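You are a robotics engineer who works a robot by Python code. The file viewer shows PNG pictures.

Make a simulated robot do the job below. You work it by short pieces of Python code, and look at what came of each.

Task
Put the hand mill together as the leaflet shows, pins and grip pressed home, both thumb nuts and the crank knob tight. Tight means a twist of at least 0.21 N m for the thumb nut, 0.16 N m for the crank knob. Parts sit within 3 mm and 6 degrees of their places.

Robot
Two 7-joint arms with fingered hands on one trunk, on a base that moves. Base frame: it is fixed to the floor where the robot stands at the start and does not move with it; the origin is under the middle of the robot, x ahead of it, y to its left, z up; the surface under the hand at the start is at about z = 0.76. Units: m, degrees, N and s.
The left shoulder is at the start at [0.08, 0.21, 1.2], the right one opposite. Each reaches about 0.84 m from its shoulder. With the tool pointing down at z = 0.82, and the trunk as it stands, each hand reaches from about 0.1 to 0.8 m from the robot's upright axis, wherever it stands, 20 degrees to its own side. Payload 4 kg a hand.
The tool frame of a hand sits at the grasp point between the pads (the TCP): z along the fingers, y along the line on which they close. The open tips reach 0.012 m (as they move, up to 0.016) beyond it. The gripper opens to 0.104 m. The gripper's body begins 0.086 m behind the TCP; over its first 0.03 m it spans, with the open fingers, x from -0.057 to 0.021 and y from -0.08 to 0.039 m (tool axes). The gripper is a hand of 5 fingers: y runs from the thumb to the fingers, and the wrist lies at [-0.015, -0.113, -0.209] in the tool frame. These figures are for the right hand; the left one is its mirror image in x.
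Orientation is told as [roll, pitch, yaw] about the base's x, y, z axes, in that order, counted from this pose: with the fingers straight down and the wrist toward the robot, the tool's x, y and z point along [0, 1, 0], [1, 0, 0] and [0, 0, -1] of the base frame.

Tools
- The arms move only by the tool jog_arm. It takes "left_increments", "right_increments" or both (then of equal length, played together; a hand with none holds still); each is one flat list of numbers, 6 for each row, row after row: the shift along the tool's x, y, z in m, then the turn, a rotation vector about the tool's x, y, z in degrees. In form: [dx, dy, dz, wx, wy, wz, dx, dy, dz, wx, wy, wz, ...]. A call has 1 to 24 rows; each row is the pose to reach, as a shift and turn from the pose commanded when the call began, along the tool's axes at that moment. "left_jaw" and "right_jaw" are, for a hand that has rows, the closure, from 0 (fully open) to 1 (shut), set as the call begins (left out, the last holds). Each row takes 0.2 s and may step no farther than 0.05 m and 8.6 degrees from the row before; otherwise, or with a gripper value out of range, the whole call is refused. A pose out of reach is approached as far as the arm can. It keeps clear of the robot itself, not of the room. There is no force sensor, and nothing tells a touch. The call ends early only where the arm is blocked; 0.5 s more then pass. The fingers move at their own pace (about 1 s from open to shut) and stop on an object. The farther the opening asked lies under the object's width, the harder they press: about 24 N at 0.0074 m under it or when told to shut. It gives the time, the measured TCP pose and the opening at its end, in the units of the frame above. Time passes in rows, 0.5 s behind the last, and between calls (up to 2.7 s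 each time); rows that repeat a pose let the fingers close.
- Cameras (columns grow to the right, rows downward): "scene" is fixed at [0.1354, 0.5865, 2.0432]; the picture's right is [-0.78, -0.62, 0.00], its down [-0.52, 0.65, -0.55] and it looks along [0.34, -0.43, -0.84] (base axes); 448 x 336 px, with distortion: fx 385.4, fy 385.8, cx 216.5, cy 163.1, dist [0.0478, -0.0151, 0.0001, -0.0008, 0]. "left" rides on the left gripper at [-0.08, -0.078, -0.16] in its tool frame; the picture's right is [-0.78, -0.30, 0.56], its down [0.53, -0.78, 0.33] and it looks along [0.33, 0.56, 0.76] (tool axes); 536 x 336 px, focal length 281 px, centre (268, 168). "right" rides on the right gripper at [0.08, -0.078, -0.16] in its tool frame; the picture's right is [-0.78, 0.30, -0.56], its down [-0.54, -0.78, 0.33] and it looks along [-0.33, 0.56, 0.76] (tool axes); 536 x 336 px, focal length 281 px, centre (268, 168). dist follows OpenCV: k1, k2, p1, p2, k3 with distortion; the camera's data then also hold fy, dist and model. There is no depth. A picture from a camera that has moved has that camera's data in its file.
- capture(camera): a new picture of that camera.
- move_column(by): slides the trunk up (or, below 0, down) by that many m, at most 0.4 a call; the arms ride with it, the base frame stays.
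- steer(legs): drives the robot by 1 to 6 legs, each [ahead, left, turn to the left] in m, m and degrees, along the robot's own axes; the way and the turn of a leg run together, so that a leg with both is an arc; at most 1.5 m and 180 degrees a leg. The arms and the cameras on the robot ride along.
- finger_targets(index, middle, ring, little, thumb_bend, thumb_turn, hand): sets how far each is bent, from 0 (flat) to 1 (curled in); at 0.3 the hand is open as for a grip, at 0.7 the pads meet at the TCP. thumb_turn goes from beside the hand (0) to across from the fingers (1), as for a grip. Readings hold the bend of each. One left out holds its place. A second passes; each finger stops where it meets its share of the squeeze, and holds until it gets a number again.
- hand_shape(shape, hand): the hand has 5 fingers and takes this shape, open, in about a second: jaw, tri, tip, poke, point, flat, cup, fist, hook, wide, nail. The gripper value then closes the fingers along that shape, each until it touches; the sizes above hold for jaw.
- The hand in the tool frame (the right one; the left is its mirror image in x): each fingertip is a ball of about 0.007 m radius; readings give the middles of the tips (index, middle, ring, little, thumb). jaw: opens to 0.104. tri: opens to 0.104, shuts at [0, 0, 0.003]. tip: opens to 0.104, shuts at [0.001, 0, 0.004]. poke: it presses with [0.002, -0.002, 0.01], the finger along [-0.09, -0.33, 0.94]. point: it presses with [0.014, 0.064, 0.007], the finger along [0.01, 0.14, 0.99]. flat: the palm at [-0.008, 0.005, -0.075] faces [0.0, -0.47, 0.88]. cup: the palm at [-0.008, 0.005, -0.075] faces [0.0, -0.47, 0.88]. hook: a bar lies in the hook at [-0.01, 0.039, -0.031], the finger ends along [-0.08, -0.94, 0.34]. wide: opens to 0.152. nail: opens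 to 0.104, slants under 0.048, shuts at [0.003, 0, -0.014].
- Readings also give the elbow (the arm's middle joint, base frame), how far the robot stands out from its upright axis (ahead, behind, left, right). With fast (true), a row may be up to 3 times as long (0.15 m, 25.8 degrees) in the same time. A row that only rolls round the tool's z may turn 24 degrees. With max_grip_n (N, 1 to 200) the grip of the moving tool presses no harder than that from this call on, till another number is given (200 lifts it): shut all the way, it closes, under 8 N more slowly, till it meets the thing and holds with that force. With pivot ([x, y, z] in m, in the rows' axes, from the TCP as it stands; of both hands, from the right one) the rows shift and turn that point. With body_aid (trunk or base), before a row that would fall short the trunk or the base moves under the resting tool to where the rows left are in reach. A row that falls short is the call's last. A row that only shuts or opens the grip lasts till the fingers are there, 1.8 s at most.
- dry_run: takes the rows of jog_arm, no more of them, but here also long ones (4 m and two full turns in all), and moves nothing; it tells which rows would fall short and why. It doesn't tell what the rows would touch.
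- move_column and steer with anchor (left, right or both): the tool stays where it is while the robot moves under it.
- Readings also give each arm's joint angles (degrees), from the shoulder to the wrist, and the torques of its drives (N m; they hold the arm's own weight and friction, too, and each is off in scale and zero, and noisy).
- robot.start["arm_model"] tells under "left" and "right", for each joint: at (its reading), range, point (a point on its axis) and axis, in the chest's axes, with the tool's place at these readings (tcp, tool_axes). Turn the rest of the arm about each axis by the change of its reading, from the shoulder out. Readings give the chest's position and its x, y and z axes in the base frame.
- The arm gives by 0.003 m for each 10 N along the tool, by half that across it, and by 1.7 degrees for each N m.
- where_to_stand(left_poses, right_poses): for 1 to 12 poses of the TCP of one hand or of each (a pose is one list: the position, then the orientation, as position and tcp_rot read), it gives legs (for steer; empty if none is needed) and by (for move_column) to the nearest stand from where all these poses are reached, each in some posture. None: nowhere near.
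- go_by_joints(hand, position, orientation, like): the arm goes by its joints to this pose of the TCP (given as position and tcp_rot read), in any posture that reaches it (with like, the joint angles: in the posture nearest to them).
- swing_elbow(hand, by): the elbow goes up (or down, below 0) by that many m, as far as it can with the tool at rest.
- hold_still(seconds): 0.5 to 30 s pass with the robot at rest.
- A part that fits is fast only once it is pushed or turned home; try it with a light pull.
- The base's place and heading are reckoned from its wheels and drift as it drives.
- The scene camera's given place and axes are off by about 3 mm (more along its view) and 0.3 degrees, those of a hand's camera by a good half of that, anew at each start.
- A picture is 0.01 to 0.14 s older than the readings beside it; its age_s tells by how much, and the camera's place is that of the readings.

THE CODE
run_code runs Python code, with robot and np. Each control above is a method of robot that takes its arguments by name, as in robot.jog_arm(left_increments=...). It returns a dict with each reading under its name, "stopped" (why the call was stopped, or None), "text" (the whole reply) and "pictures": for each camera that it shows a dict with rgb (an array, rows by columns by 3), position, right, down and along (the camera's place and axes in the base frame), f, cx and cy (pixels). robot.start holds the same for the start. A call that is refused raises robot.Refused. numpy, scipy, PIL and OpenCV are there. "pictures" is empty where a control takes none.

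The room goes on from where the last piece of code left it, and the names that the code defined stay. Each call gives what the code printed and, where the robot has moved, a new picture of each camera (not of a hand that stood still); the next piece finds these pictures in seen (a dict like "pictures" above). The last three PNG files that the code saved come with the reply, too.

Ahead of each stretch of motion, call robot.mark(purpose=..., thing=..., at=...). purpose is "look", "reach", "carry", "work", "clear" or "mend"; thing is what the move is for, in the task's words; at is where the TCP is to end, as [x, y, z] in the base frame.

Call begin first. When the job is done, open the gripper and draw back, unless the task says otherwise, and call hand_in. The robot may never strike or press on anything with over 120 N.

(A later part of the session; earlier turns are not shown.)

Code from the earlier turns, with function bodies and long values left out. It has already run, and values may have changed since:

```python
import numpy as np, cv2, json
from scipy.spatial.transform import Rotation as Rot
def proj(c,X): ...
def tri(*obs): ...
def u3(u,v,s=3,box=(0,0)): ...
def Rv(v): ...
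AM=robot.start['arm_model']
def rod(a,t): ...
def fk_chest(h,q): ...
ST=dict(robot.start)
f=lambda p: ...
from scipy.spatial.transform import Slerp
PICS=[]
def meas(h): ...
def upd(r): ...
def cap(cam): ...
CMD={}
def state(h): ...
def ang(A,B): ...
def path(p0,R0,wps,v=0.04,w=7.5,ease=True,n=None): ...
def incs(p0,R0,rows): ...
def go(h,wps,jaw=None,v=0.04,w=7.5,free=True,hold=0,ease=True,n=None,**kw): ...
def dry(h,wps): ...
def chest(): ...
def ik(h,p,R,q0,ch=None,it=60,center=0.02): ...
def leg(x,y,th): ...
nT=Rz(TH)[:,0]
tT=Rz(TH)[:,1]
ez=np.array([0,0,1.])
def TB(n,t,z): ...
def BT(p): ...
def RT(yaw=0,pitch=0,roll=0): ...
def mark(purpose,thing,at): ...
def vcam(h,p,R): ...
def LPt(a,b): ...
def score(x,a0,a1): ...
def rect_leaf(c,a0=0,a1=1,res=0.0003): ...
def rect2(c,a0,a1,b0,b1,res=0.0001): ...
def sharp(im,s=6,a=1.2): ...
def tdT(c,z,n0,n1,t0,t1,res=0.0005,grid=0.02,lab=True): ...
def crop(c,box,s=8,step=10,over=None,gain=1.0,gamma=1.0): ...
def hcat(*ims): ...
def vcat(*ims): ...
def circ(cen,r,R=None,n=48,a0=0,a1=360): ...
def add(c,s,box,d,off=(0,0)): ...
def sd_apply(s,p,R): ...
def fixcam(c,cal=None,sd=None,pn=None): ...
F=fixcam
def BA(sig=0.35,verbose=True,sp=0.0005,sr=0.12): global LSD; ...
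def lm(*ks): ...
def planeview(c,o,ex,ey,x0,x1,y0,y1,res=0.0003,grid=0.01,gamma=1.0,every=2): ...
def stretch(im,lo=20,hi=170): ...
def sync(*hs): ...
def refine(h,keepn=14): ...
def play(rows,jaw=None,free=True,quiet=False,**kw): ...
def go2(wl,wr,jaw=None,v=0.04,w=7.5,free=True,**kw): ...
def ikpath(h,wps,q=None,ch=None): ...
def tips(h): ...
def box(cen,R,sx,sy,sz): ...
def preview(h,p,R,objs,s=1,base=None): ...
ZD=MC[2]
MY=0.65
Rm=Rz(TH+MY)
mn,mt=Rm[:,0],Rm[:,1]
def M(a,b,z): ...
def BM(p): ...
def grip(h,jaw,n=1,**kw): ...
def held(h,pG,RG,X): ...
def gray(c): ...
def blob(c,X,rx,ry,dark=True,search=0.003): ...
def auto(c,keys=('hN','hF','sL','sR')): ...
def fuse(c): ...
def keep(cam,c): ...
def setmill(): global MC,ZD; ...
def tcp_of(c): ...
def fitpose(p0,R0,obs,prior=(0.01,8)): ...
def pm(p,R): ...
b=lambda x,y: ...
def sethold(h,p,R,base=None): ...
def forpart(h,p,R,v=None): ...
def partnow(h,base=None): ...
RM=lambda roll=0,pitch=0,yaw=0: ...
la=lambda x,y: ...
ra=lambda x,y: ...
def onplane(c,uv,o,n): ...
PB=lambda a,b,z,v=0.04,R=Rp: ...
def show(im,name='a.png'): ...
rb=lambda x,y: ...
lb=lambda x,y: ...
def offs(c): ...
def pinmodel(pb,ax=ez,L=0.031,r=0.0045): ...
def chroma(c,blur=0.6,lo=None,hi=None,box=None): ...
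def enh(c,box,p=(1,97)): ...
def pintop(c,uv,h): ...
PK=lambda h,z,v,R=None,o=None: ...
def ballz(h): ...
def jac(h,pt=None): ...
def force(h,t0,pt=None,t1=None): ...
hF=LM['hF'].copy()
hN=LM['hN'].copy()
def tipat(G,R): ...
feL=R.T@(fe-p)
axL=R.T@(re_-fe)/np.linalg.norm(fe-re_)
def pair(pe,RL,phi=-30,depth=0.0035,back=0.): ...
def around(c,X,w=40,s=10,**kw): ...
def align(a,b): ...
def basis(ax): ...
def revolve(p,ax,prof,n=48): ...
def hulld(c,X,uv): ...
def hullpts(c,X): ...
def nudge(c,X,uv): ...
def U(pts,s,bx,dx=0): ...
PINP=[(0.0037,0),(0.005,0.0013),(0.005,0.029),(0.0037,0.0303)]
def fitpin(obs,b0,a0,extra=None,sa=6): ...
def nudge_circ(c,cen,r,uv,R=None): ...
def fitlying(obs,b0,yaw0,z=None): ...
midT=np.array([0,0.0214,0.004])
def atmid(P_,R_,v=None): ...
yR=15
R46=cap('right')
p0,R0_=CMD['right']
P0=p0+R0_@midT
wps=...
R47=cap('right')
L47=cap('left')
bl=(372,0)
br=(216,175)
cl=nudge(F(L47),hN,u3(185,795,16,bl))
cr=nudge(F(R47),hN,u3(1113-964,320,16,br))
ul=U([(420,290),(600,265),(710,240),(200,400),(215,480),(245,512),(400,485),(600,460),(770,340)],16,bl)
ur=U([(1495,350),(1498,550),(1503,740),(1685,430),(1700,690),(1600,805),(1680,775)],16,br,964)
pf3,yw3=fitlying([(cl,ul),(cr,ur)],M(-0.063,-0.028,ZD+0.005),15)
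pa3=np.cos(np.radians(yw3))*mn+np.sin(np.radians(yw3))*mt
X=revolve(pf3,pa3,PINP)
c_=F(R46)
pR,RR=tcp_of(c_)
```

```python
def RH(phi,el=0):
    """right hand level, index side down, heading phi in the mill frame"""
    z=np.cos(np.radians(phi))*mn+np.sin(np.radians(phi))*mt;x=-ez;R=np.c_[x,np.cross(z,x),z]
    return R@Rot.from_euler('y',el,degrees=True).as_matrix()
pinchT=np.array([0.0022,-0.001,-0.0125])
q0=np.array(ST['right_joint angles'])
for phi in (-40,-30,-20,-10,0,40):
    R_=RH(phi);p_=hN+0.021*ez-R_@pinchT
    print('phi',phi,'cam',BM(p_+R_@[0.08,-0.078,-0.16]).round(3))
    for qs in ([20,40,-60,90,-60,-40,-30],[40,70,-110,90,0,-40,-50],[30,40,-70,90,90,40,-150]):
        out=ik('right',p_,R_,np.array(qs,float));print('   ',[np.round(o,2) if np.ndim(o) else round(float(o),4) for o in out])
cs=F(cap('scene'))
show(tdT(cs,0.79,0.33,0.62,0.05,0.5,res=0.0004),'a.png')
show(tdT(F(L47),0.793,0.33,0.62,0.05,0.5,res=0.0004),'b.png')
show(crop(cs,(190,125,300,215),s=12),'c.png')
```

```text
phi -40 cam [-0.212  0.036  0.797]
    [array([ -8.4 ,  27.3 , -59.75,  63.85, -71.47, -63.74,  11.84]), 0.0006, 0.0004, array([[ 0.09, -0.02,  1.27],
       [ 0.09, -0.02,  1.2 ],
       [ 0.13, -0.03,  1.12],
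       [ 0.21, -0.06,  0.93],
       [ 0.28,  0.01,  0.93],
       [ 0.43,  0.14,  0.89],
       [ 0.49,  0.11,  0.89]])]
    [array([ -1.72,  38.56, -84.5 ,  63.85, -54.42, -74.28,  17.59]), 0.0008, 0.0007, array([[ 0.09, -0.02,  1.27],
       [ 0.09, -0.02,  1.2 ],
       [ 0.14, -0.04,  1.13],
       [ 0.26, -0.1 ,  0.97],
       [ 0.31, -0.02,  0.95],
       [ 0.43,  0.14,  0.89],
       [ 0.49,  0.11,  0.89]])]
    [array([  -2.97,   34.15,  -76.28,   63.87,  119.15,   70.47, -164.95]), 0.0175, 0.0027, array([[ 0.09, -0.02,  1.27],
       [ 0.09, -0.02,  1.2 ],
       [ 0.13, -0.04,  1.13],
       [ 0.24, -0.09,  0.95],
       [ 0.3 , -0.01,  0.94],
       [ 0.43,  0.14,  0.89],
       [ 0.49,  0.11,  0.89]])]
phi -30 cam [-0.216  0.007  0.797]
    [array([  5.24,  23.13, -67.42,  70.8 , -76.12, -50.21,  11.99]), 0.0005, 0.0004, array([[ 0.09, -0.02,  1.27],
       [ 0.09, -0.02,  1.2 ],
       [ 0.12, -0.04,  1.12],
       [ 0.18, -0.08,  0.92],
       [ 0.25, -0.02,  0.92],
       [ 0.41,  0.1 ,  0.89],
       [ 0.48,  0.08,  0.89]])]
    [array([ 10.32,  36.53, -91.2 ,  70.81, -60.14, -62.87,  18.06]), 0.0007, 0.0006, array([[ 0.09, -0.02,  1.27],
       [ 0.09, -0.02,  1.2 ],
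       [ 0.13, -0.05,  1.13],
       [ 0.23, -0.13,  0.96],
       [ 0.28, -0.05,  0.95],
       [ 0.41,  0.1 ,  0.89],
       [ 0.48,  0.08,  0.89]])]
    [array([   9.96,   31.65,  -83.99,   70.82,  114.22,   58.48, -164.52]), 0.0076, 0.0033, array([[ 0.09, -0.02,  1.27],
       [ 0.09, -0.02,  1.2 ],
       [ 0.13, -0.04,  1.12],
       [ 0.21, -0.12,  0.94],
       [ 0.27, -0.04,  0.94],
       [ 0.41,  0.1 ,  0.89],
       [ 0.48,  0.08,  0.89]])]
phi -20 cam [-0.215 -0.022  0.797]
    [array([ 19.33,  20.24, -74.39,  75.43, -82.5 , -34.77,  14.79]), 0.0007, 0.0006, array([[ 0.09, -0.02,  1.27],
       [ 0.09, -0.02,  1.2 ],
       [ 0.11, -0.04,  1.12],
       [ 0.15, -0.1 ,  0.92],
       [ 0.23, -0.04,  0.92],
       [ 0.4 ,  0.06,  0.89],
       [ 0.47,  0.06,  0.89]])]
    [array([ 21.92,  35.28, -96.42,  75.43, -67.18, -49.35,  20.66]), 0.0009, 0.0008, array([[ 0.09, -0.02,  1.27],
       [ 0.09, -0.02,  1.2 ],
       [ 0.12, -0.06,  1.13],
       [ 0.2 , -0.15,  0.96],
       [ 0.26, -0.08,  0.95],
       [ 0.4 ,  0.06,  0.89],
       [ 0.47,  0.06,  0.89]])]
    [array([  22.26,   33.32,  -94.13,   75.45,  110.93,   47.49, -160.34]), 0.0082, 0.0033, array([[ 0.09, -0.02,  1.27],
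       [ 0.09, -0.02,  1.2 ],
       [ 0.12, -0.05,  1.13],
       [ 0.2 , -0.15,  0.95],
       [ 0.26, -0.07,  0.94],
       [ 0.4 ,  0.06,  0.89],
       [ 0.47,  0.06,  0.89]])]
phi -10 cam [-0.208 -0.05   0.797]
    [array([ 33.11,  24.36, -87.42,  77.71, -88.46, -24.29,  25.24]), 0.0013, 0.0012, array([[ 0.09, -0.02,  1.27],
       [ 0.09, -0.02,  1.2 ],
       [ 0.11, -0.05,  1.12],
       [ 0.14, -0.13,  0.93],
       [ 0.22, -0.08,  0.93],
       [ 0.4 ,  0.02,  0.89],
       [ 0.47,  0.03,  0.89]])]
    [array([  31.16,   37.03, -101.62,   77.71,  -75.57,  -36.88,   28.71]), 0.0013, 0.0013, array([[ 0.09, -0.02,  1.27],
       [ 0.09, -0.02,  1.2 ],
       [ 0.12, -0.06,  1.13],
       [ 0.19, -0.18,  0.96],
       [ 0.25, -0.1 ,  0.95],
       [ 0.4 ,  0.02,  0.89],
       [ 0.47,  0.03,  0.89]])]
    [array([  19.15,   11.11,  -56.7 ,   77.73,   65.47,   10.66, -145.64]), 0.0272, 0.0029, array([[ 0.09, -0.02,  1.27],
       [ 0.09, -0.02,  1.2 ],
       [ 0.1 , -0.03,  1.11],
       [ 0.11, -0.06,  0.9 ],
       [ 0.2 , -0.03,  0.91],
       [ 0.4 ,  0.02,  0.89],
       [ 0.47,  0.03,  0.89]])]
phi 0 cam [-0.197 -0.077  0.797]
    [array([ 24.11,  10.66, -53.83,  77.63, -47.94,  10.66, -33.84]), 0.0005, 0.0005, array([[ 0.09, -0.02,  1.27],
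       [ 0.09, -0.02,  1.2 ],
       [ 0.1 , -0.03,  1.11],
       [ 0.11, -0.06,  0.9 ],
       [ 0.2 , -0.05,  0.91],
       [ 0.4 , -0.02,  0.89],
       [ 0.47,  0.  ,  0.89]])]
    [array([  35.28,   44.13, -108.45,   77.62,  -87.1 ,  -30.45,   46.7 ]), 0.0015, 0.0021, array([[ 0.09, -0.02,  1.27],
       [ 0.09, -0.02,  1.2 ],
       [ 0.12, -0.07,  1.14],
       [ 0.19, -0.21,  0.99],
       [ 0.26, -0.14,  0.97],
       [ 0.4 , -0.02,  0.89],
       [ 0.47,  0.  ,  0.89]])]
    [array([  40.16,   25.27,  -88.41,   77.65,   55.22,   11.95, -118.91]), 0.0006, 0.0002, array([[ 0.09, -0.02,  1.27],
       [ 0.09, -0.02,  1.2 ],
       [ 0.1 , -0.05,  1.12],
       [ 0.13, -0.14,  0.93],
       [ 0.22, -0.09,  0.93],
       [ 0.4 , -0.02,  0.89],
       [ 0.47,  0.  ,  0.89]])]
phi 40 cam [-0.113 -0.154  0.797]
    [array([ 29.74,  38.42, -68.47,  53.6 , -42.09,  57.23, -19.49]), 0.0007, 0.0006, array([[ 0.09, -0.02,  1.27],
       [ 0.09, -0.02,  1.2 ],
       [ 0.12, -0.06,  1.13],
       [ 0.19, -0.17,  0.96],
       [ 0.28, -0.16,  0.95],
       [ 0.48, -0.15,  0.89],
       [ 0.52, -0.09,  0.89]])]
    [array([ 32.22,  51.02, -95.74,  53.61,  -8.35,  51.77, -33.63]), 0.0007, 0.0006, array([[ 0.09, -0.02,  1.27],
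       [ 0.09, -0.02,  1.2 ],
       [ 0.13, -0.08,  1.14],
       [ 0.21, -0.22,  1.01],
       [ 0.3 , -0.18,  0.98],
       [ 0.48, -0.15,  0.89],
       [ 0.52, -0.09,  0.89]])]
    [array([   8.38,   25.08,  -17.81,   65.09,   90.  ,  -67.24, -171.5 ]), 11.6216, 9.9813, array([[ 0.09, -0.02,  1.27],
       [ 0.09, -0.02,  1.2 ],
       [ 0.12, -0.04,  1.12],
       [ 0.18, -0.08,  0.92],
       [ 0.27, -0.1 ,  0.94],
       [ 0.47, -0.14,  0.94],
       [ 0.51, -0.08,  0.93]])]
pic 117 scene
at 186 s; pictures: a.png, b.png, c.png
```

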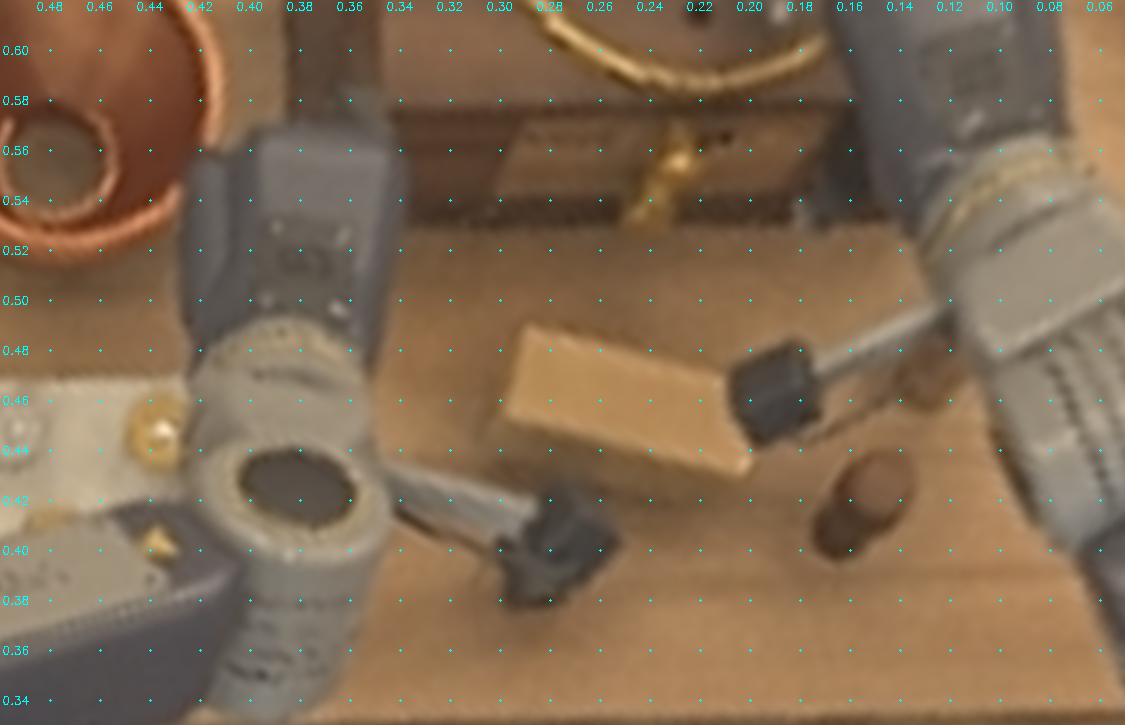

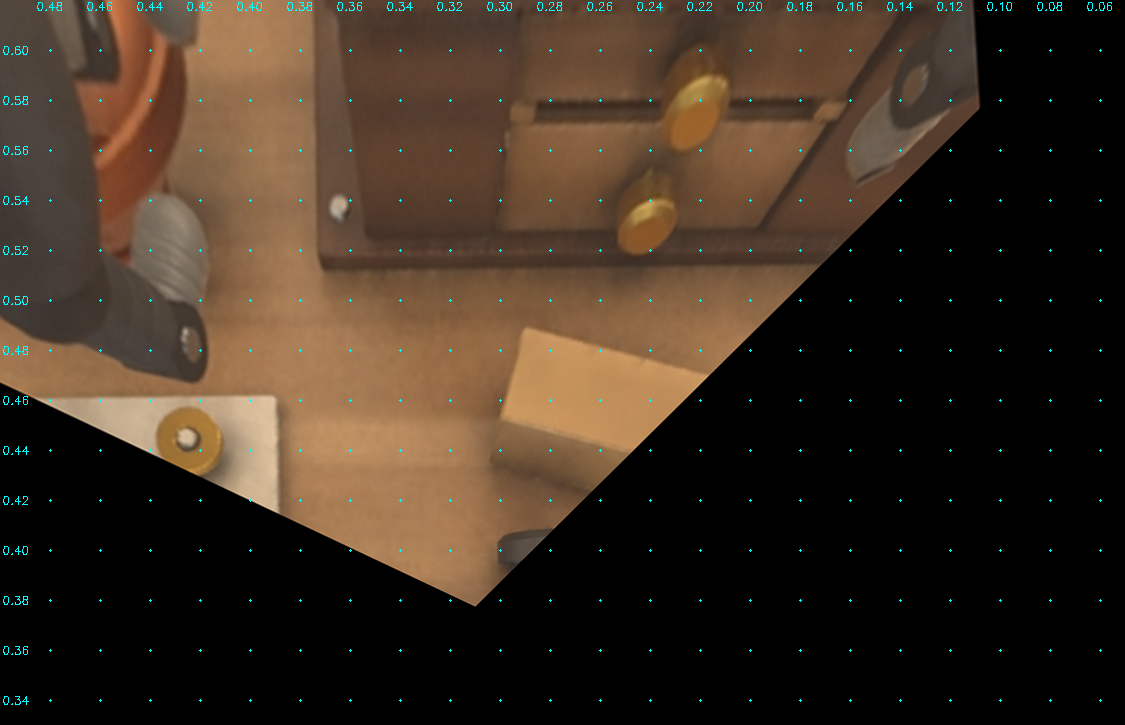

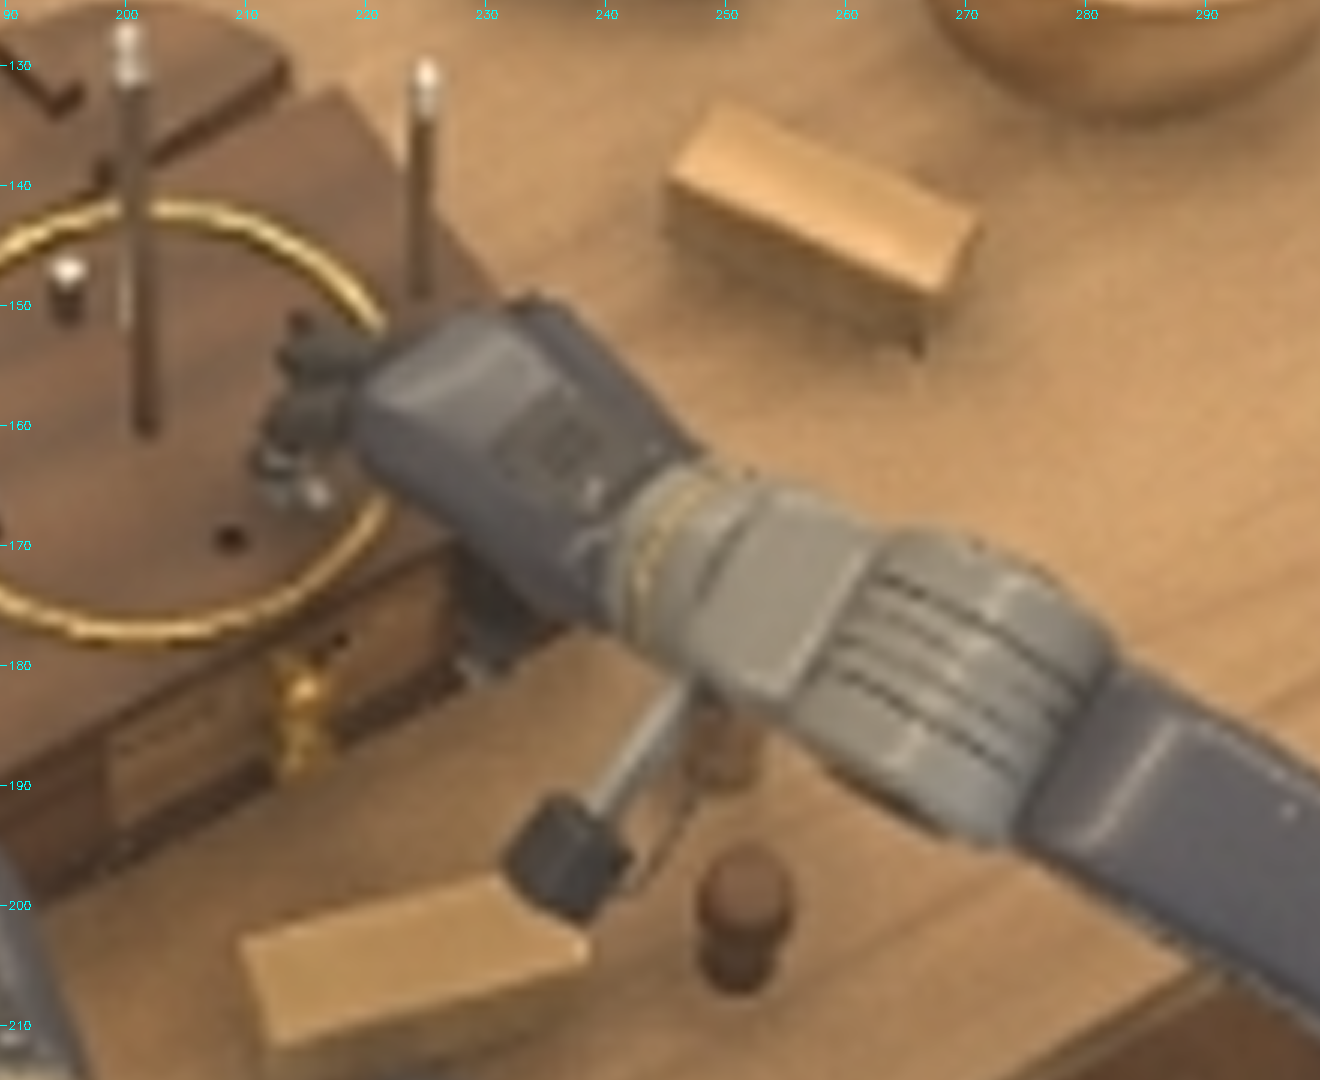

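```python
def handsph(h,tp=None):
    """rough spheres (x,y,z,r) of a hand in its tool frame"""
    tp=np.array(ST[h+'_fingertips'] if tp is None else tp,float).copy()
    if h=='left': tp[:,0]*=-1
    S=[]
    for x in (0.004,-0.017,-0.038):
        for u in np.linspace(0,1,4): S.append([x*(1-0.4*u)-0.006*u,0.02-0.06*u,-0.08-0.032*u,0.02])
    for i,x in enumerate((0.011,-0.008,-0.027,-0.045)):
        m=np.array([x,0.027,-0.075]);T_=tp[i];L_=[0.083,0.086,0.083,0.068][i];d=T_-m;c=np.linalg.norm(d);u=d/c
        n_=np.array([0,u[2],-u[1]]);n_/=np.linalg.norm(n_)
        sag=np.sqrt(max(3*c*(L_-c)/8,0)) if c>0.55*L_ else 0.3*L_+0.1*(0.55*L_-c)
        sag=min(sag,0.033)
        for t_ in np.linspace(0,1,8): S.append(list(m+d*t_+n_*sag*np.sin(np.pi*t_)**0.8)+[0.013 if t_==0 else 0.0072 if t_==1 else 0.0085])
    b0=np.array([0.002,-0.035,-0.088]);T_=tp[4];d=T_-b0;c=np.linalg.norm(d);u=d/c;n_=np.array([0,-u[2],u[1]]);sag=np.sqrt(max(3*c*(0.108-c)/8,0))
    for t_ in np.linspace(0,1,8): S.append(list(b0+d*t_+n_*sag*np.sin(np.pi*t_))+[0.02-0.012*t_])
    for u in np.linspace(0,1,4): S.append([-0.015,-0.055-0.058*u,-0.13-0.079*u,0.033+0.009*u])
    S.append([0.083,-0.083,-0.166,0.019])
    for u in (0.33,0.66): S.append([0.083-0.07*u,-0.083,-0.166,0.008])
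    S=np.array(S)
    if h=='left': S[:,0]*=-1
    return S
def worldsph(h,p,R,tp=None):
    S=handsph(h,tp);return np.c_[S[:,:3]@R.T+p,S[:,3]]
def cyl(c,r,z0,z1): 
    c=np.array(c[:2])
    def f(P):
        a=np.linalg.norm(P[:,:2]-c,axis=1)-r;b=np.maximum(z0-P[:,2],P[:,2]-z1)
        return np.hypot(np.maximum(a,0),np.maximum(b,0))+np.minimum(np.maximum(a,b),0)
    return f
def boxd(c,R,hs):
    def f(P):
        q=np.abs((P-c)@R)-hs;return np.linalg.norm(np.maximum(q,0),axis=1)+np.minimum(q.max(1),0)
    return f
def ringd(c,r0,r1,z0,z1):
    c=np.array(c[:2])
    def f(P):
        d=np.linalg.norm(P[:,:2]-c,axis=1);a=np.maximum(r0-d,d-r1);b=np.maximum(z0-P[:,2],P[:,2]-z1)
        return np.hypot(np.maximum(a,0),np.maximum(b,0))+np.minimum(np.maximum(a,b),0)
    return f
Rz_=lambda d:Rot.from_euler('z',d,degrees=True).as_matrix()
def millenv():
    return dict(base=boxd(M(0,0,0.807),np.c_[mn,mt,ez],np.array([0.083,0.12,0.0468])),ring=ringd(M(0,0,0),0.0755,0.080,ZD,ZD+0.004),spindle=cyl(M(0,0,0),0.0055,ZD,1.0445),
      studL=cyl(M(0,0.098,0),0.004,ZD,0.9635),studR=cyl(M(0,-0.098,0),0.004,ZD,0.9635),knobs=cyl(M(-0.09,0,0),0.011,0.78,0.84),pinF=cyl(hF,0.005,ZD,ZD+0.022))
ENV=millenv()
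ENV.update(table=boxd(TB(0.65,0,0.7),np.c_[nT,tT,ez],np.array([0.315,1.5,0.061])),block=boxd(TB(0.46,0.247,0.777),Rz_(-12)@np.c_[nT,tT,ez],np.array([0.018,0.05,0.016])),
  grip=cyl(TB(0.4214,0.153,0),0.0145,0.76,0.812),postR=cyl(TB(0.479,0.12,0),0.011,0.76,0.838),postL=cyl(TB(0.576,0.571,0),0.011,0.76,0.838),knob=cyl(TB(0.395,0.283,0),0.02,0.76,0.792),
  hopper=cyl(TB(0.575,0.46,0),0.062,0.76,0.82),leaflet=boxd(TB(0.78,0.60,0.895),np.c_[nT,tT,ez],np.array([0.085,0.21,0.135])))
def clear(h,wps,tp=None,other=None,start=None,n=8,skip=(),env=None):
    """least clearance (mm) of the hand model from each thing along straight steps through wps"""
    env=env or ENV;P=[start or CMD[h]]+[w[:2] for w in wps];out={}
    oh='left' if h=='right' else 'right';So=worldsph(oh,*(other or CMD[oh])[:2])
    for i in range(len(P)-1):
        sl=Slerp([0,1],Rot.from_matrix([P[i][1],P[i+1][1]]))
        for u in np.linspace(0,1,n+1)[1:]:
            S=worldsph(h,P[i][0]*(1-u)+P[i+1][0]*u,sl(u).as_matrix(),tp)
            ds={k:f(S[:,:3])-S[:,3] for k,f in env.items() if k not in skip}
            ds['other']=(np.linalg.norm(S[:,None,:3]-So[None,:,:3],axis=2)-So[None,:,3]).min(1)-S[:,3]
            for k,d in ds.items():
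                j=d.argmin()
                if k not in out or d[j]<out[k][0]: out[k]=(d[j],round(i+u,2),int(j))
    print(h,{k:(int(round(v[0]*1000)),v[1],v[2]) for k,v in sorted(out.items(),key=lambda kv:kv[1][0]) if v[0]<0.03})
NAILO=[[0.0021,0.0165,-0.014],[-0.0095,-0.004,-0.047],[-0.0243,-0.006,-0.0556],[-0.0366,-0.007,-0.063],[0.0022,-0.018,-0.015]]
S=handsph('right',NAILO);print(len(S),(S[:,:3]-S[:,3:]).min(0).round(3),(S[:44,:3]+S[:44,3:]).max(0).round(3))
# where the pin sat in the left nails before
print(feL,axL)
c_=F(R47);pR,RR=tcp_of(c_);S=worldsph('right',pR,RR);cs=F(PICS[117]) if isinstance(PICS,list) else None
ovs=[circ(s_[:3],s_[3],basis(s_[:3]-cs['position']),n=16) for s_ in S]
show(crop(cs,(190,125,300,215),s=10,over=ovs),'c.png')
```

```text
59 [-0.058 -0.155 -0.251] [ 0.024  0.052 -0.007]
[-0.0213 -0.0034 -0.0092] [0.9922 0.1245 0.0021]
at 186 s; pictures: c.png
```

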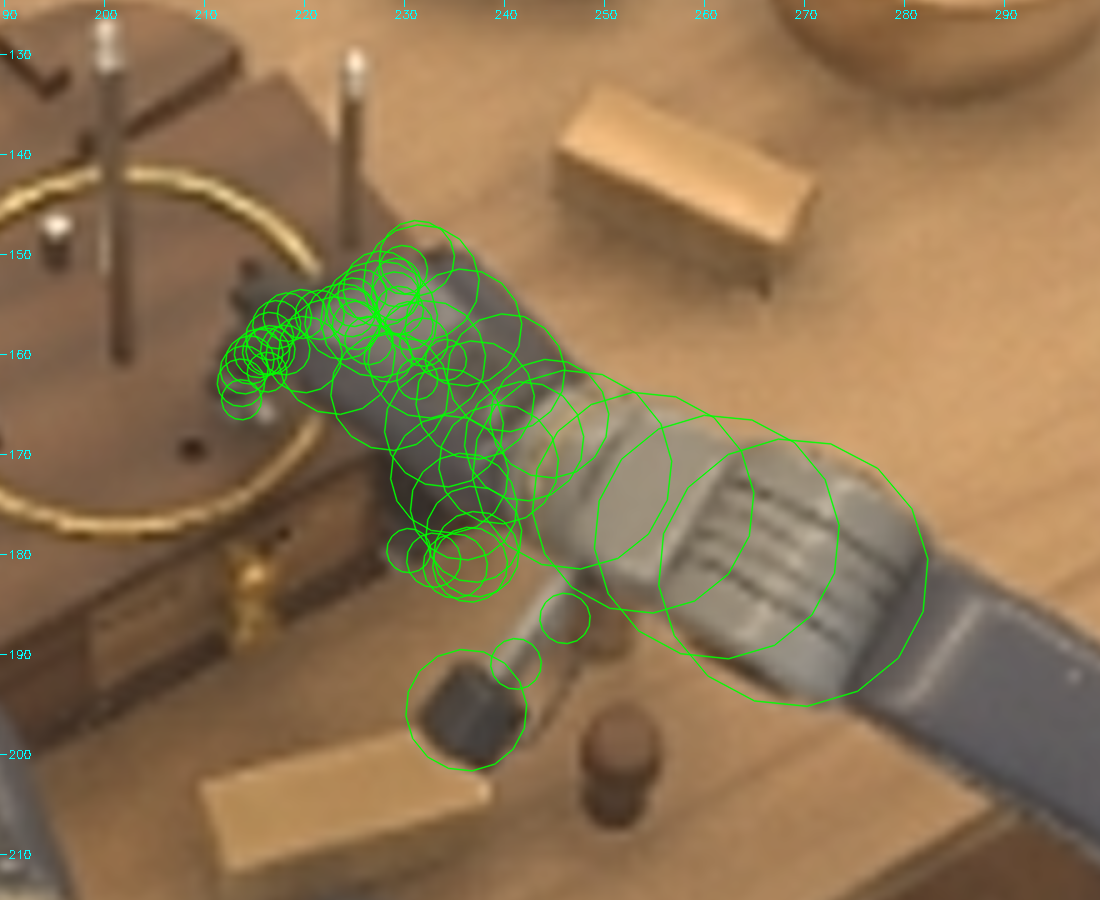

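```python
cl=F(PICS[92]);cr=F(PICS[93]);pR,RR=tcp_of(cr)
tp_=[[0.0093,0.0074,0.0047],[-0.0088,0.0014,0.0025],[-0.0242,-0.0032,-0.0652],[-0.0367,-0.0054,-0.071],[0.0002,-0.0073,0.0023]]
# joints seen in the 1.8x pictures (left picture, right picture)
J={'idx DIP':((516,341),(1440-969,340)),'idx PIP':((568,283),(1472-969,297)),'thumb IP':((585,410),(1432-969,425))}
for k_,(a_,b_) in J.items():
    X,e=tri((cl,np.array(a_)/1.8),(cr,np.array(b_)/1.8));print(k_,(RR.T@(X-pR)*1000).round(0),e)
def onx(c,uv,x): return (RR.T@(onplane(c,np.array(uv)/1.8,pR+RR[:,0]*x,RR[:,0])-pR)*1000).round(0)
for k_,uv,x in [('idx MCP',(705,185),0.018),('knuckle front',(680,165),0.012),('ring PIP',(555,250),-0.02),('ring DIP',(665,322),-0.018),('thumb MCP',(715,410),0.005),('thumb base',(880,345),0.01)]: print(k_,onx(cl,uv,x))
for k_,uv,x in [('idx MCP',(1570-969,265),0.018),('knuckle top',(1590-969,215),0.012),('thumb MCP',(1485-969,460),0.005)]: print(k_,onx(cr,uv,x))
S=worldsph('right',pR,RR,tp_)
show(hcat(*[crop(c,(200,60,536,336),s=3,step=50,over=[circ(s_[:3],s_[3],basis(s_[:3]-c['position']),n=16) for s_ in S[:52]]) for c in (cl,cr)]),'c.png')
```

```text
idx DIP [ 14.  13. -10.] [[0.1, -0.6], [-0.4, 0.3]]
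idx PIP [ 19.  21. -34.] [[-0.5, 1.8], [1.1, -1.1]]
thumb IP [  8. -18. -17.] [[-0.3, 2.2], [1.7, -1.3]]
idx MCP [ 18.  28. -80.]
knuckle front [ 12.  37. -77.]
ring PIP [-20.  36. -27.]
ring DIP [-18.  -5. -50.]
thumb MCP [  5. -32. -53.]
thumb base [ 10. -29. -97.]
idx MCP [ 18.  12. -80.]
knuckle top [ 12.  39. -76.]
thumb MCP [  5. -33. -47.]
scaled 0.988
at 186 s; pictures: c.png
```

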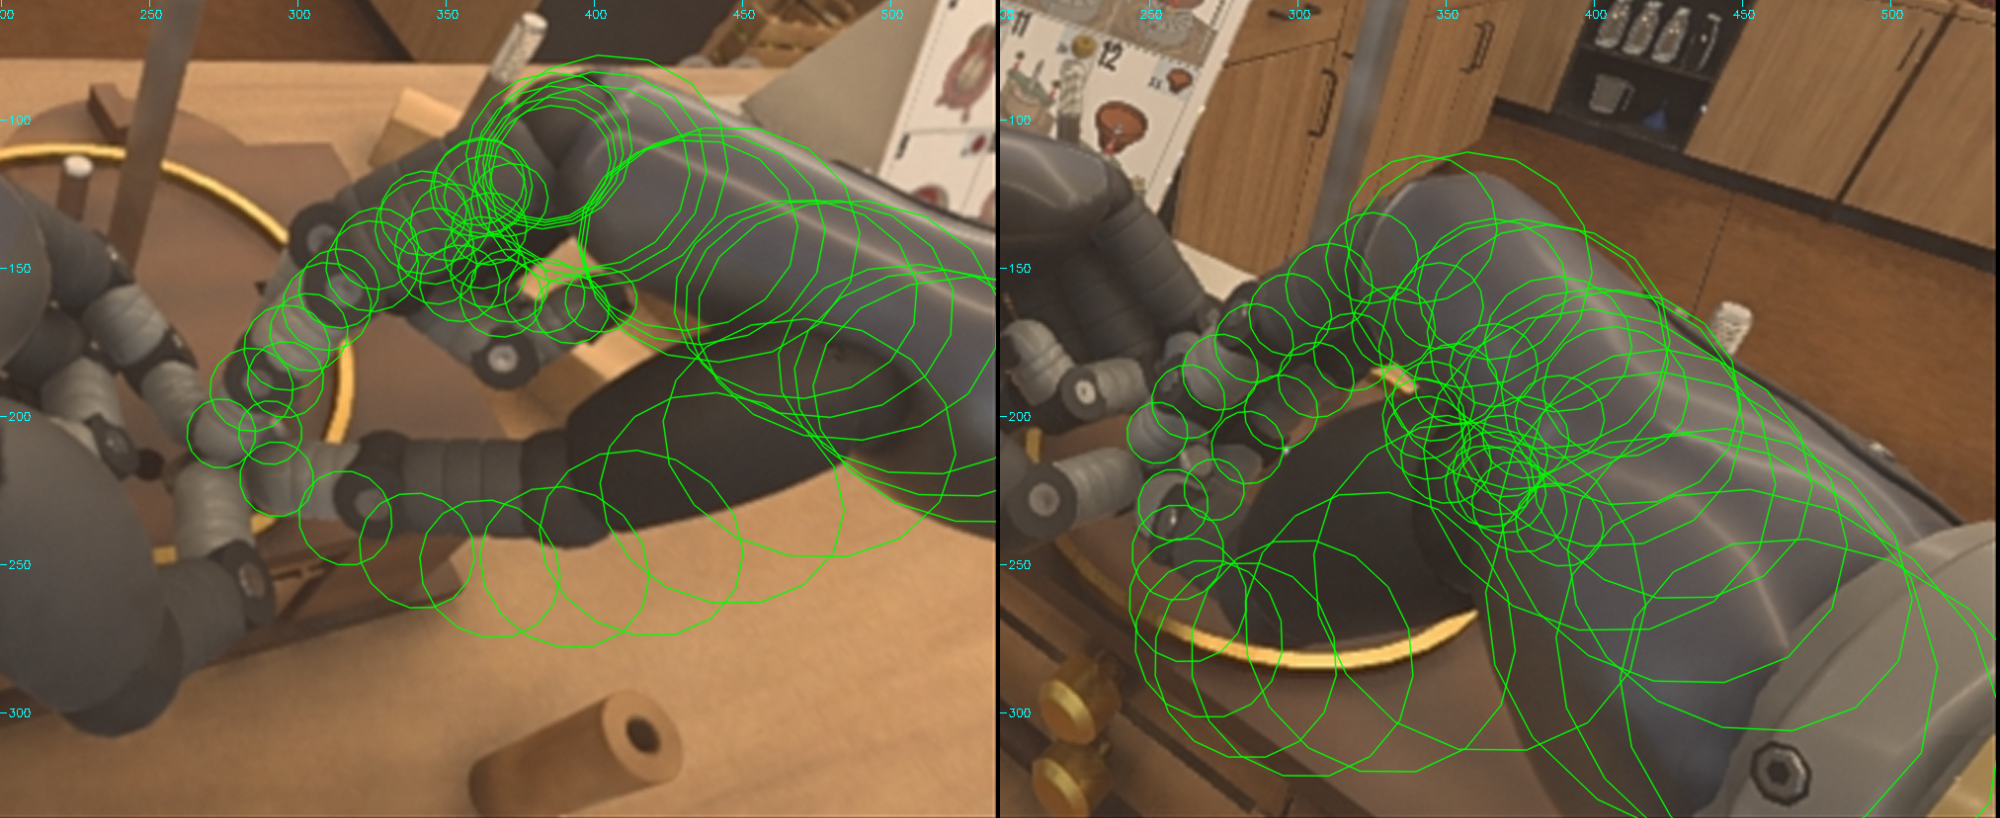

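```python
def chain(b,T_,Ls,sgn,k3=0.7):
    d=T_-b;c=np.hypot(d[1],d[2]);best=None
    th=np.radians(np.arange(0,125,1.0));A=np.c_[0*th,th,th*(1+k3)]
    e=np.c_[(np.array(Ls)*np.cos(A)).sum(1),(np.array(Ls)*np.sin(A)).sum(1)];j=np.abs(np.linalg.norm(e,axis=1)-c).argmin()
    sc=c/np.linalg.norm(e[j]);a0=np.arctan2(d[1],d[2])+sgn*np.arctan2(e[j,1],e[j,0]);P=[b]
    for L_,a in zip(Ls,A[j]): P.append(P[-1]+sc*L_*np.array([0,np.sin(a0-sgn*a),np.cos(a0-sgn*a)]))
    P=np.array(P);P[:,0]=b[0]+d[0]*np.r_[0,np.cumsum(Ls)]/sum(Ls);return P
_HS={}
def handsph(h,tp=None):
    tp=np.array(ST[h+'_fingertips'] if tp is None else tp,float).copy();key=(h,tp.round(4).tobytes())
    if key in _HS: return _HS[key]
    if h=='left': tp[:,0]*=-1
    S=[]
    for x in (0.006,-0.017,-0.040):
        for u in np.linspace(0,1,4): S.append([x*(1-0.3*u)-0.005*u,0.022-0.06*u,-0.082-0.03*u,0.018])
    for i,x in enumerate((0.011,-0.008,-0.027,-0.045)):
        P=chain(np.array([x,0.027,-0.076-(0.004 if i==3 else 0)]),tp[i],[0.044*(0.82 if i==3 else 1),0.025*(0.85 if i==3 else 1),0.017],1)
        for pt,r in [(P[0],0.012),(P[0]*2/3+P[1]/3,0.0095),(P[0]/3+P[1]*2/3,0.009),(P[1],0.009),((P[1]+P[2])/2,0.008),(P[2],0.008),((P[2]+P[3])/2,0.0072),(P[3],0.007)]: S.append(list(pt)+[r])
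    P=chain(np.array([0.003,-0.027,-0.095]),tp[4],[0.046,0.036,0.021],-1)
    for pt,r in [(P[0],0.018),((P[0]+P[1])/2,0.017),(P[1],0.012),(P[1]*2/3+P[2]/3,0.01),(P[1]/3+P[2]*2/3,0.01),(P[2],0.01),((P[2]+P[3])/2,0.009),(P[3],0.008)]: S.append(list(pt)+[r])
    for u in np.linspace(0,1,4): S.append([-0.015,-0.055-0.058*u,-0.13-0.079*u,0.033+0.009*u])
    S.append([0.083,-0.083,-0.166,0.019])
    for u in (0.33,0.66): S.append([0.083-0.07*u,-0.083,-0.166,0.008])
    S=np.array(S)
    if h=='left': S[:,0]*=-1
    _HS[key]=S;return S
S=worldsph('right',pR,RR,tp_)
show(hcat(*[crop(c,(200,60,536,336),s=2.9,step=50,over=[circ(s_[:3],s_[3],basis(s_[:3]-c['position']),n=16) for s_ in S[12:52]]) for c in (cl,cr)]),'c.png')
Rpk=RT(yw3+MY-90);pinch=pf3+0.0072*pa3
G=np.r_[(pinch-Rpk@np.array([0.0022,-0.001,0]))[:2],0.8487]
print('G',BM(G),Rpk[:,0]@pa3)
wA=[(M(-0.075,-0.032,0.885),RT(10,-8)),(M(-0.07,-0.03,0.885),RT(-30,0)),(G+0.02*ez,Rpk)]
clear('right',wA);ikpath('right',wA+[(G,Rpk)])
clear('right',[(G+0.001*ez,Rpk)],tp=NAILO,start=(G+0.02*ez,Rpk))
print(dry('right',wA+[(G,Rpk)])['text'][:300])
```

```text
G [-0.0534 -0.029   0.8487] 0.9999999999999998
right {'ring': (-2, np.float64(3.0), 27), 'base': (2, np.float64(3.0), 27), 'knobs': (24, np.float64(2.88), 51)}
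right [0.5541 0.2078 0.885 ] [  4.  30. -39.  93.  -2. -75.  29.] err 0.0 0.0 elbow [ 0.22 -0.01  0.93]
right [0.559  0.2099 0.885 ] [-24.  40. -14.  75. -25. -97.  60.] err 0.0 0.0 elbow [0.25 0.08 0.96]
right [0.5756 0.2111 0.8687] [-45.  58.  31.  43. -63. -98.  90.] err 0.0 0.0 elbow [0.25 0.19 1.03]
right [0.5756 0.2111 0.8487] [-47.  58.  38.  41. -69. -94.  92.] err 0.0 0.0 elbow [0.24 0.2  1.03]
right {'ring': (2, np.float64(1.0), 17), 'base': (3, np.float64(1.0), 19), 'knobs': (26, np.float64(1.0), 50), 'studR': (28, np.float64(0.12), 15)}
every row is in reach
right fingertips at the last pose, as now bent (base frame): [[0.62, -0.026, 0.844], [0.604, -0.027, 0.843], [0.588, 0.003, 0.904], [0.576, 0.004, 0.91], [0.607, 0.055, 0.847]]
every row is in reach
right fingertips at the last pose, as now bent (base frame): [[0.62, -0.026, 0.844], [0.604, -0.027, 0.843], [0.588, 0.003, 0.904], [0.576, 0.004, 0.91], [0.607, 0.055, 0.847]]
at 186 s; pictures: scene, c.png
```

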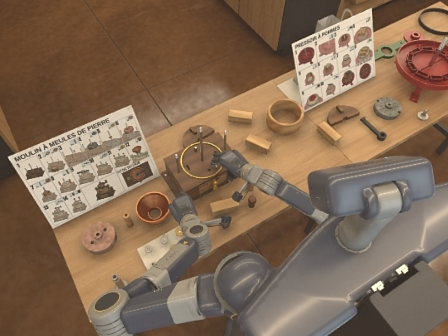

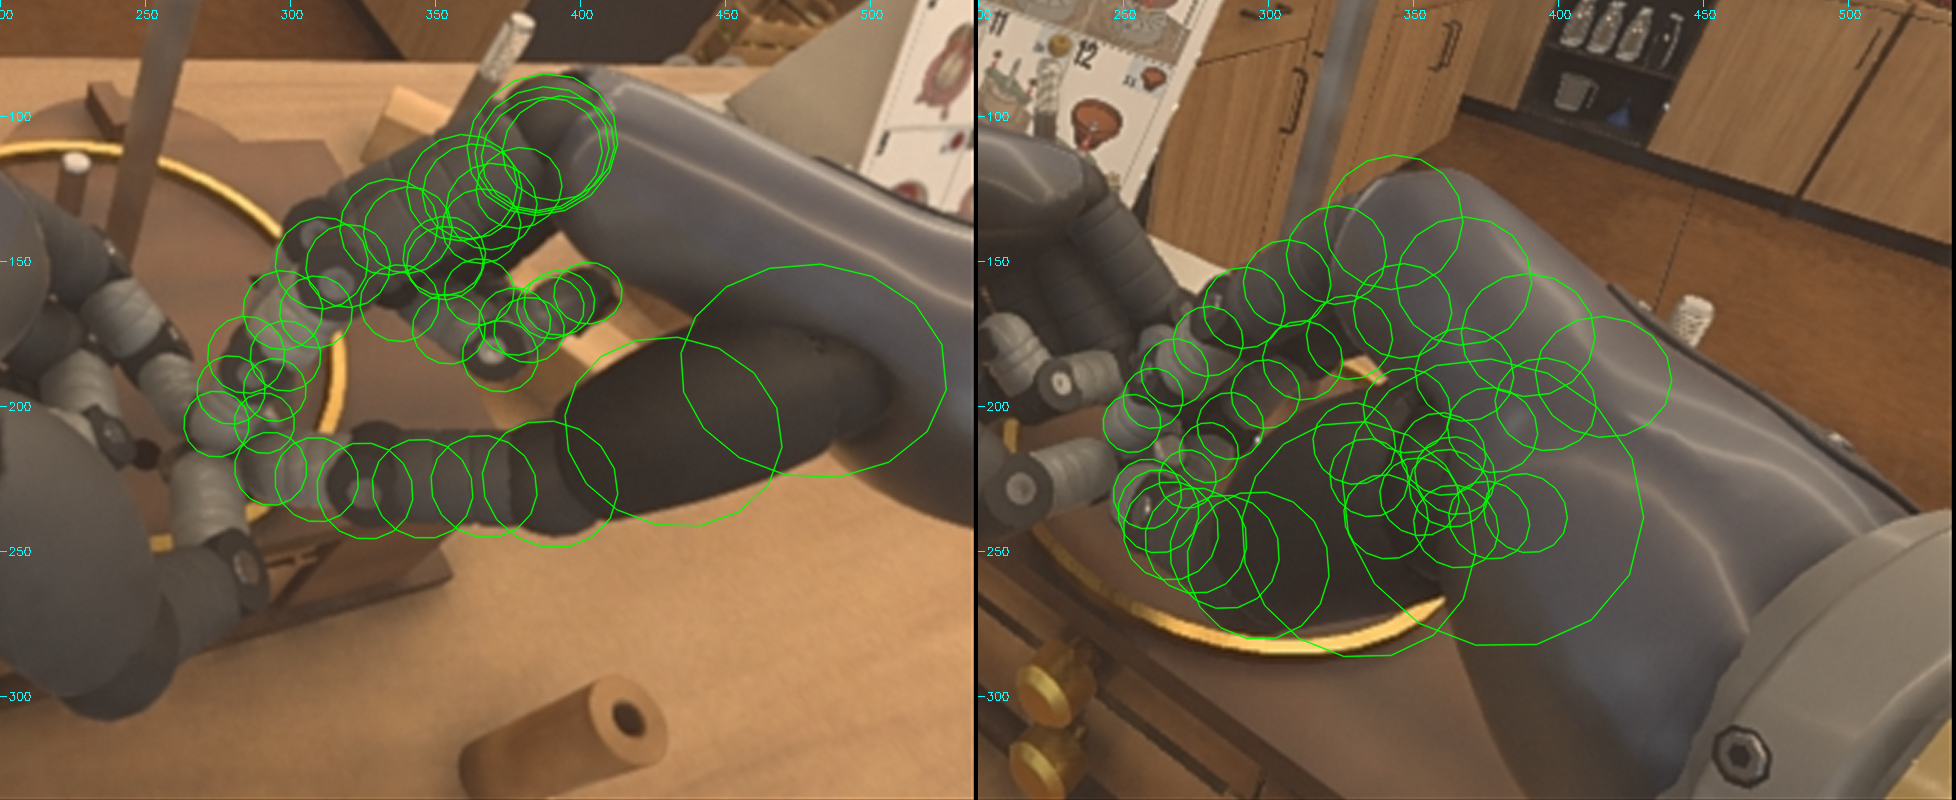

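```python
CAMT={'left':(np.array([-0.08,-0.078,-0.16]),np.array([[-0.78,-0.30,0.56],[0.53,-0.78,0.33],[0.33,0.56,0.76]])),'right':(np.array([0.08,-0.078,-0.16]),np.array([[-0.78,0.30,-0.56],[-0.54,-0.78,0.33],[-0.33,0.56,0.76]]))}
def seg_clear(c,X,S):
    d=X-c;L_=np.linalg.norm(d);d=d/L_;t_=np.clip((S[:,:3]-c)@d,0,L_);return (np.linalg.norm(c+t_[:,None]*d-S[:,:3],axis=1)-S[:,3]).min()
SH={'left':lambda:np.array(ST['chest position'])+np.array(ST['chest axes']).T@np.array(AM['left']['point'][1]),'right':lambda:np.array(ST['chest position'])+np.array(ST['chest axes']).T@np.array(AM['right']['point'][1])}
def obs_search(h,X,others,want=None,N=5,seed=0,dmin=0.015,env=None,wmove=1.0,R0=None,p0=None,tp=None,occ=('spindle','studL','studR','base'),wd=1.0):
    """poses of hand h from which its camera sees the points X past the spheres in others"""
    from scipy.optimize import minimize
    env=env or ENV;X=np.atleast_2d(X);S0_=handsph(h,tp);cp,cR=CAMT[h];rg=np.random.default_rng(seed);pC,RC=CMD[h]
    p0=pC if p0 is None else p0;R0=RC if R0 is None else R0
    sh=SH[h]();So=np.vstack(others);wT=np.array([0.015 if h=='left' else -0.015,-0.113,-0.209])
    def ev(x,vb=False):
        R=Rot.from_rotvec(x[3:]).as_matrix()@R0;p=p0+x[:3]*0.2;c=p+R@cp;S=np.c_[S0_[:,:3]@R.T+p,S0_[:,3]]
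        q=(X-c)@R@cR.T;uv=q[:,:2]/np.maximum(q[:,2:],0.01)*281
        fov=max(np.abs(uv[:,0]).max()-245,np.abs(uv[:,1]).max()-145,0)
        cl_=min(min((f(S[:,:3])-S[:,3]).min() for f in env.values()),((np.linalg.norm(S[:,None,:3]-So[None,:,:3],axis=2)-So[None,:,3]).min(1)-S[:,3]).min()-0.012)
        vis=min(min(seg_clear(c,x_,So),seg_clear(c,x_,S[:-3])-0.004) for x_ in X)
        L_=np.vstack([c+np.linspace(0.05,0.93,40)[:,None]*(x_-c) for x_ in X]);vis=min(vis,min(env[k](L_).min() for k in occ if k in env))
        w=p+R@wT;reach=np.linalg.norm(w-sh);fa=(p-w)/np.linalg.norm(p-w);bend=np.degrees(np.arccos(fa@((w-sh)/reach)))
        dist=np.linalg.norm(X[0]-c);d=(X[0]-c)/dist
        cost=fov*0.02+max(dmin-cl_,0)*300+max(0.002-vis,0)*600+max(reach-0.575,0)*100+max(bend-75,0)*0.1+wd*dist*5+wmove*(np.linalg.norm(p-pC)*2+np.radians(ang(R,RC))*0.4 if False else np.linalg.norm(p-pC)*2+Rot.from_matrix(R@RC.T).magnitude()*0.4)+(want(d) if want else 0)
        if vb: print('p',BM(p).round(3),'cam',BM(c).round(3),'uv',(uv[0]+[268,168]).round(),'clear',round(cl_*1000),'vis',round(vis*1000,1),'reach',round(reach,3),'bend',round(bend),'dist',round(dist,3),'dir',(Rm.T@d).round(2) if False else np.array([d@mn,d@mt,d[2]]).round(2),'rot',round(np.degrees(Rot.from_matrix(R@RC.T).magnitude())),'cost',round(cost,2));return p,R
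        return cost
    st=[np.r_[rg.normal(0,0.45,3),rg.normal(0,0.6,3)] for _ in range(600)];cs_=[ev(x) for x in st];res=[]
    for j in np.argsort(cs_)[:N]:
        o=minimize(ev,st[j],method='Nelder-Mead',options=dict(maxfev=500,initial_simplex=st[j]+np.vstack([np.zeros(6),np.eye(6)*0.15])));res.append((o.fun,o.x))
    return [ev(x,True) for f_,x in sorted(res,key=lambda r:r[0])]
print(BM(SH['left']()),BM(SH['right']()))
NAILC=[[0.0021,0.009,-0.014],[-0.0095,-0.004,-0.047],[-0.0243,-0.006,-0.0556],[-0.0366,-0.007,-0.063],[0.0022,-0.011,-0.015]]
pinchT=np.array([0.0022,-0.001,-0.0095])
Rlv=RH(-24);plv=hN+0.025*ez-Rlv@pinchT
clear('right',[(plv-0.005*ez,Rlv)],tp=NAILC,start=(plv+0.02*ez,Rlv))
So=[worldsph('right',plv,Rlv,NAILC),worldsph('right',G,Rpk,NAILO)[12:]*[1,1,1,1]]
import time;t0=time.time()
C=obs_search('left',[hN+0.003*ez,hN+0.008*ez+0.004*mn,hN+0.008*ez-0.004*mn],So[:1],want=lambda d:2*abs(d@mn));print(time.time()-t0)
```

```text
[-0.5421  0.1966  1.2005] [-0.5437 -0.2234  1.2006]
right {'ring': (3, np.float64(1.0), 15), 'base': (4, np.float64(1.0), 13), 'table': (13, np.float64(1.0), 56), 'block': (15, np.float64(1.0), 56), 'knob': (18, np.float64(1.0), 56), 'knobs': (24, np.float64(1.0), 45)}
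p [-0.081  0.124  0.871] cam [-0.064  0.019  1.035] uv [472. 111.] clear 15 vis 1.7 reach 0.462 bend 75 dist 0.18 dir [ 0.08 -0.11 -0.99] rot 51 cost 1.75
p [-0.034  0.133  0.928] cam [-0.05   0.02   1.087] uv [509. 163.] clear 21 vis 1.9 reach 0.47 bend 75 dist 0.23 dir [-0.   -0.08 -1.  ] rot 42 cost 1.76
p [0.04  0.087 0.962] cam [-0.048  0.024  1.124] uv [494. 207.] clear 15 vis 2.0 reach 0.511 bend 68 dist 0.268 dir [-0.01 -0.09 -1.  ] rot 31 cost 2.02
p [-0.084  0.138  0.856] cam [-0.182  0.014  0.971] uv [491.  73.] clear 15 vis 1.9 reach 0.359 bend 31 dist 0.175 dir [ 0.76 -0.08 -0.65] rot 26 cost 2.75
p [-0.117  0.16   0.884] cam [-0.305  0.122  0.846] uv [297.  24.] clear 15 vis 2.0 reach 0.328 bend 41 dist 0.283 dir [ 0.9  -0.43  0.04] rot 67 cost 3.77
6.543307304382324
at 186 s; pictures: none, as the robot has not moved
```

```python
wA=[(M(-0.075,-0.032,0.887),RT(8,-8)),(M(-0.068,-0.03,0.887),RT(-32,0)),(G+0.034*ez,Rpk)]
clear('right',wA)
mark('mend','pin',G)
go('right',wA,v=0.03)
upd(robot.hand_shape(shape='nail',hand='right'))
go('right',[(G+0.02*ez,Rpk,0.004),(G+0.007*ez,Rpk,0.005)],jaw=0.80,v=0.005,free=False,max_grip_n=5)
print(ST['right_fingertips'],ST['right_width'])
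L48=cap('left');R48=cap('right');cl=F(L48);cr=F(R48)
X=revolve(pf3,pa3,PINP)
show(hcat(crop(cl,(362,0,432,60),s=14,gamma=0.7,over=[hullpts(cl,X)]),crop(cr,(220,180,300,240),s=12,gamma=0.7,over=[hullpts(cr,X),(circ(hN,0.005),(255,0,0))])),'a.png')
```

```text
right {'ring': (12, np.float64(3.0), 27), 'base': (16, np.float64(3.0), 27)}
right T [0.5737 0.211  0.8827] w 0.0669 err mm [-1.9 -0.1  0. ] deg [-0.3  0.2 -0.2] t 188.9
right T [0.576  0.2121 0.8554] w 0.0218 err mm [ 0.3  1.1 -0.3] deg [-0.2  0.2  0.1] t 192.3
[[0.0031, 0.0158, -0.0143], [-0.0094, -0.004, -0.0468], [-0.0255, -0.007, -0.0558], [-0.0363, -0.008, -0.0609], [0.0018, -0.0192, -0.0168]] 0.0218
pic 118 left
pic 119 right
at 192 s; pictures: scene, right, a.png
```

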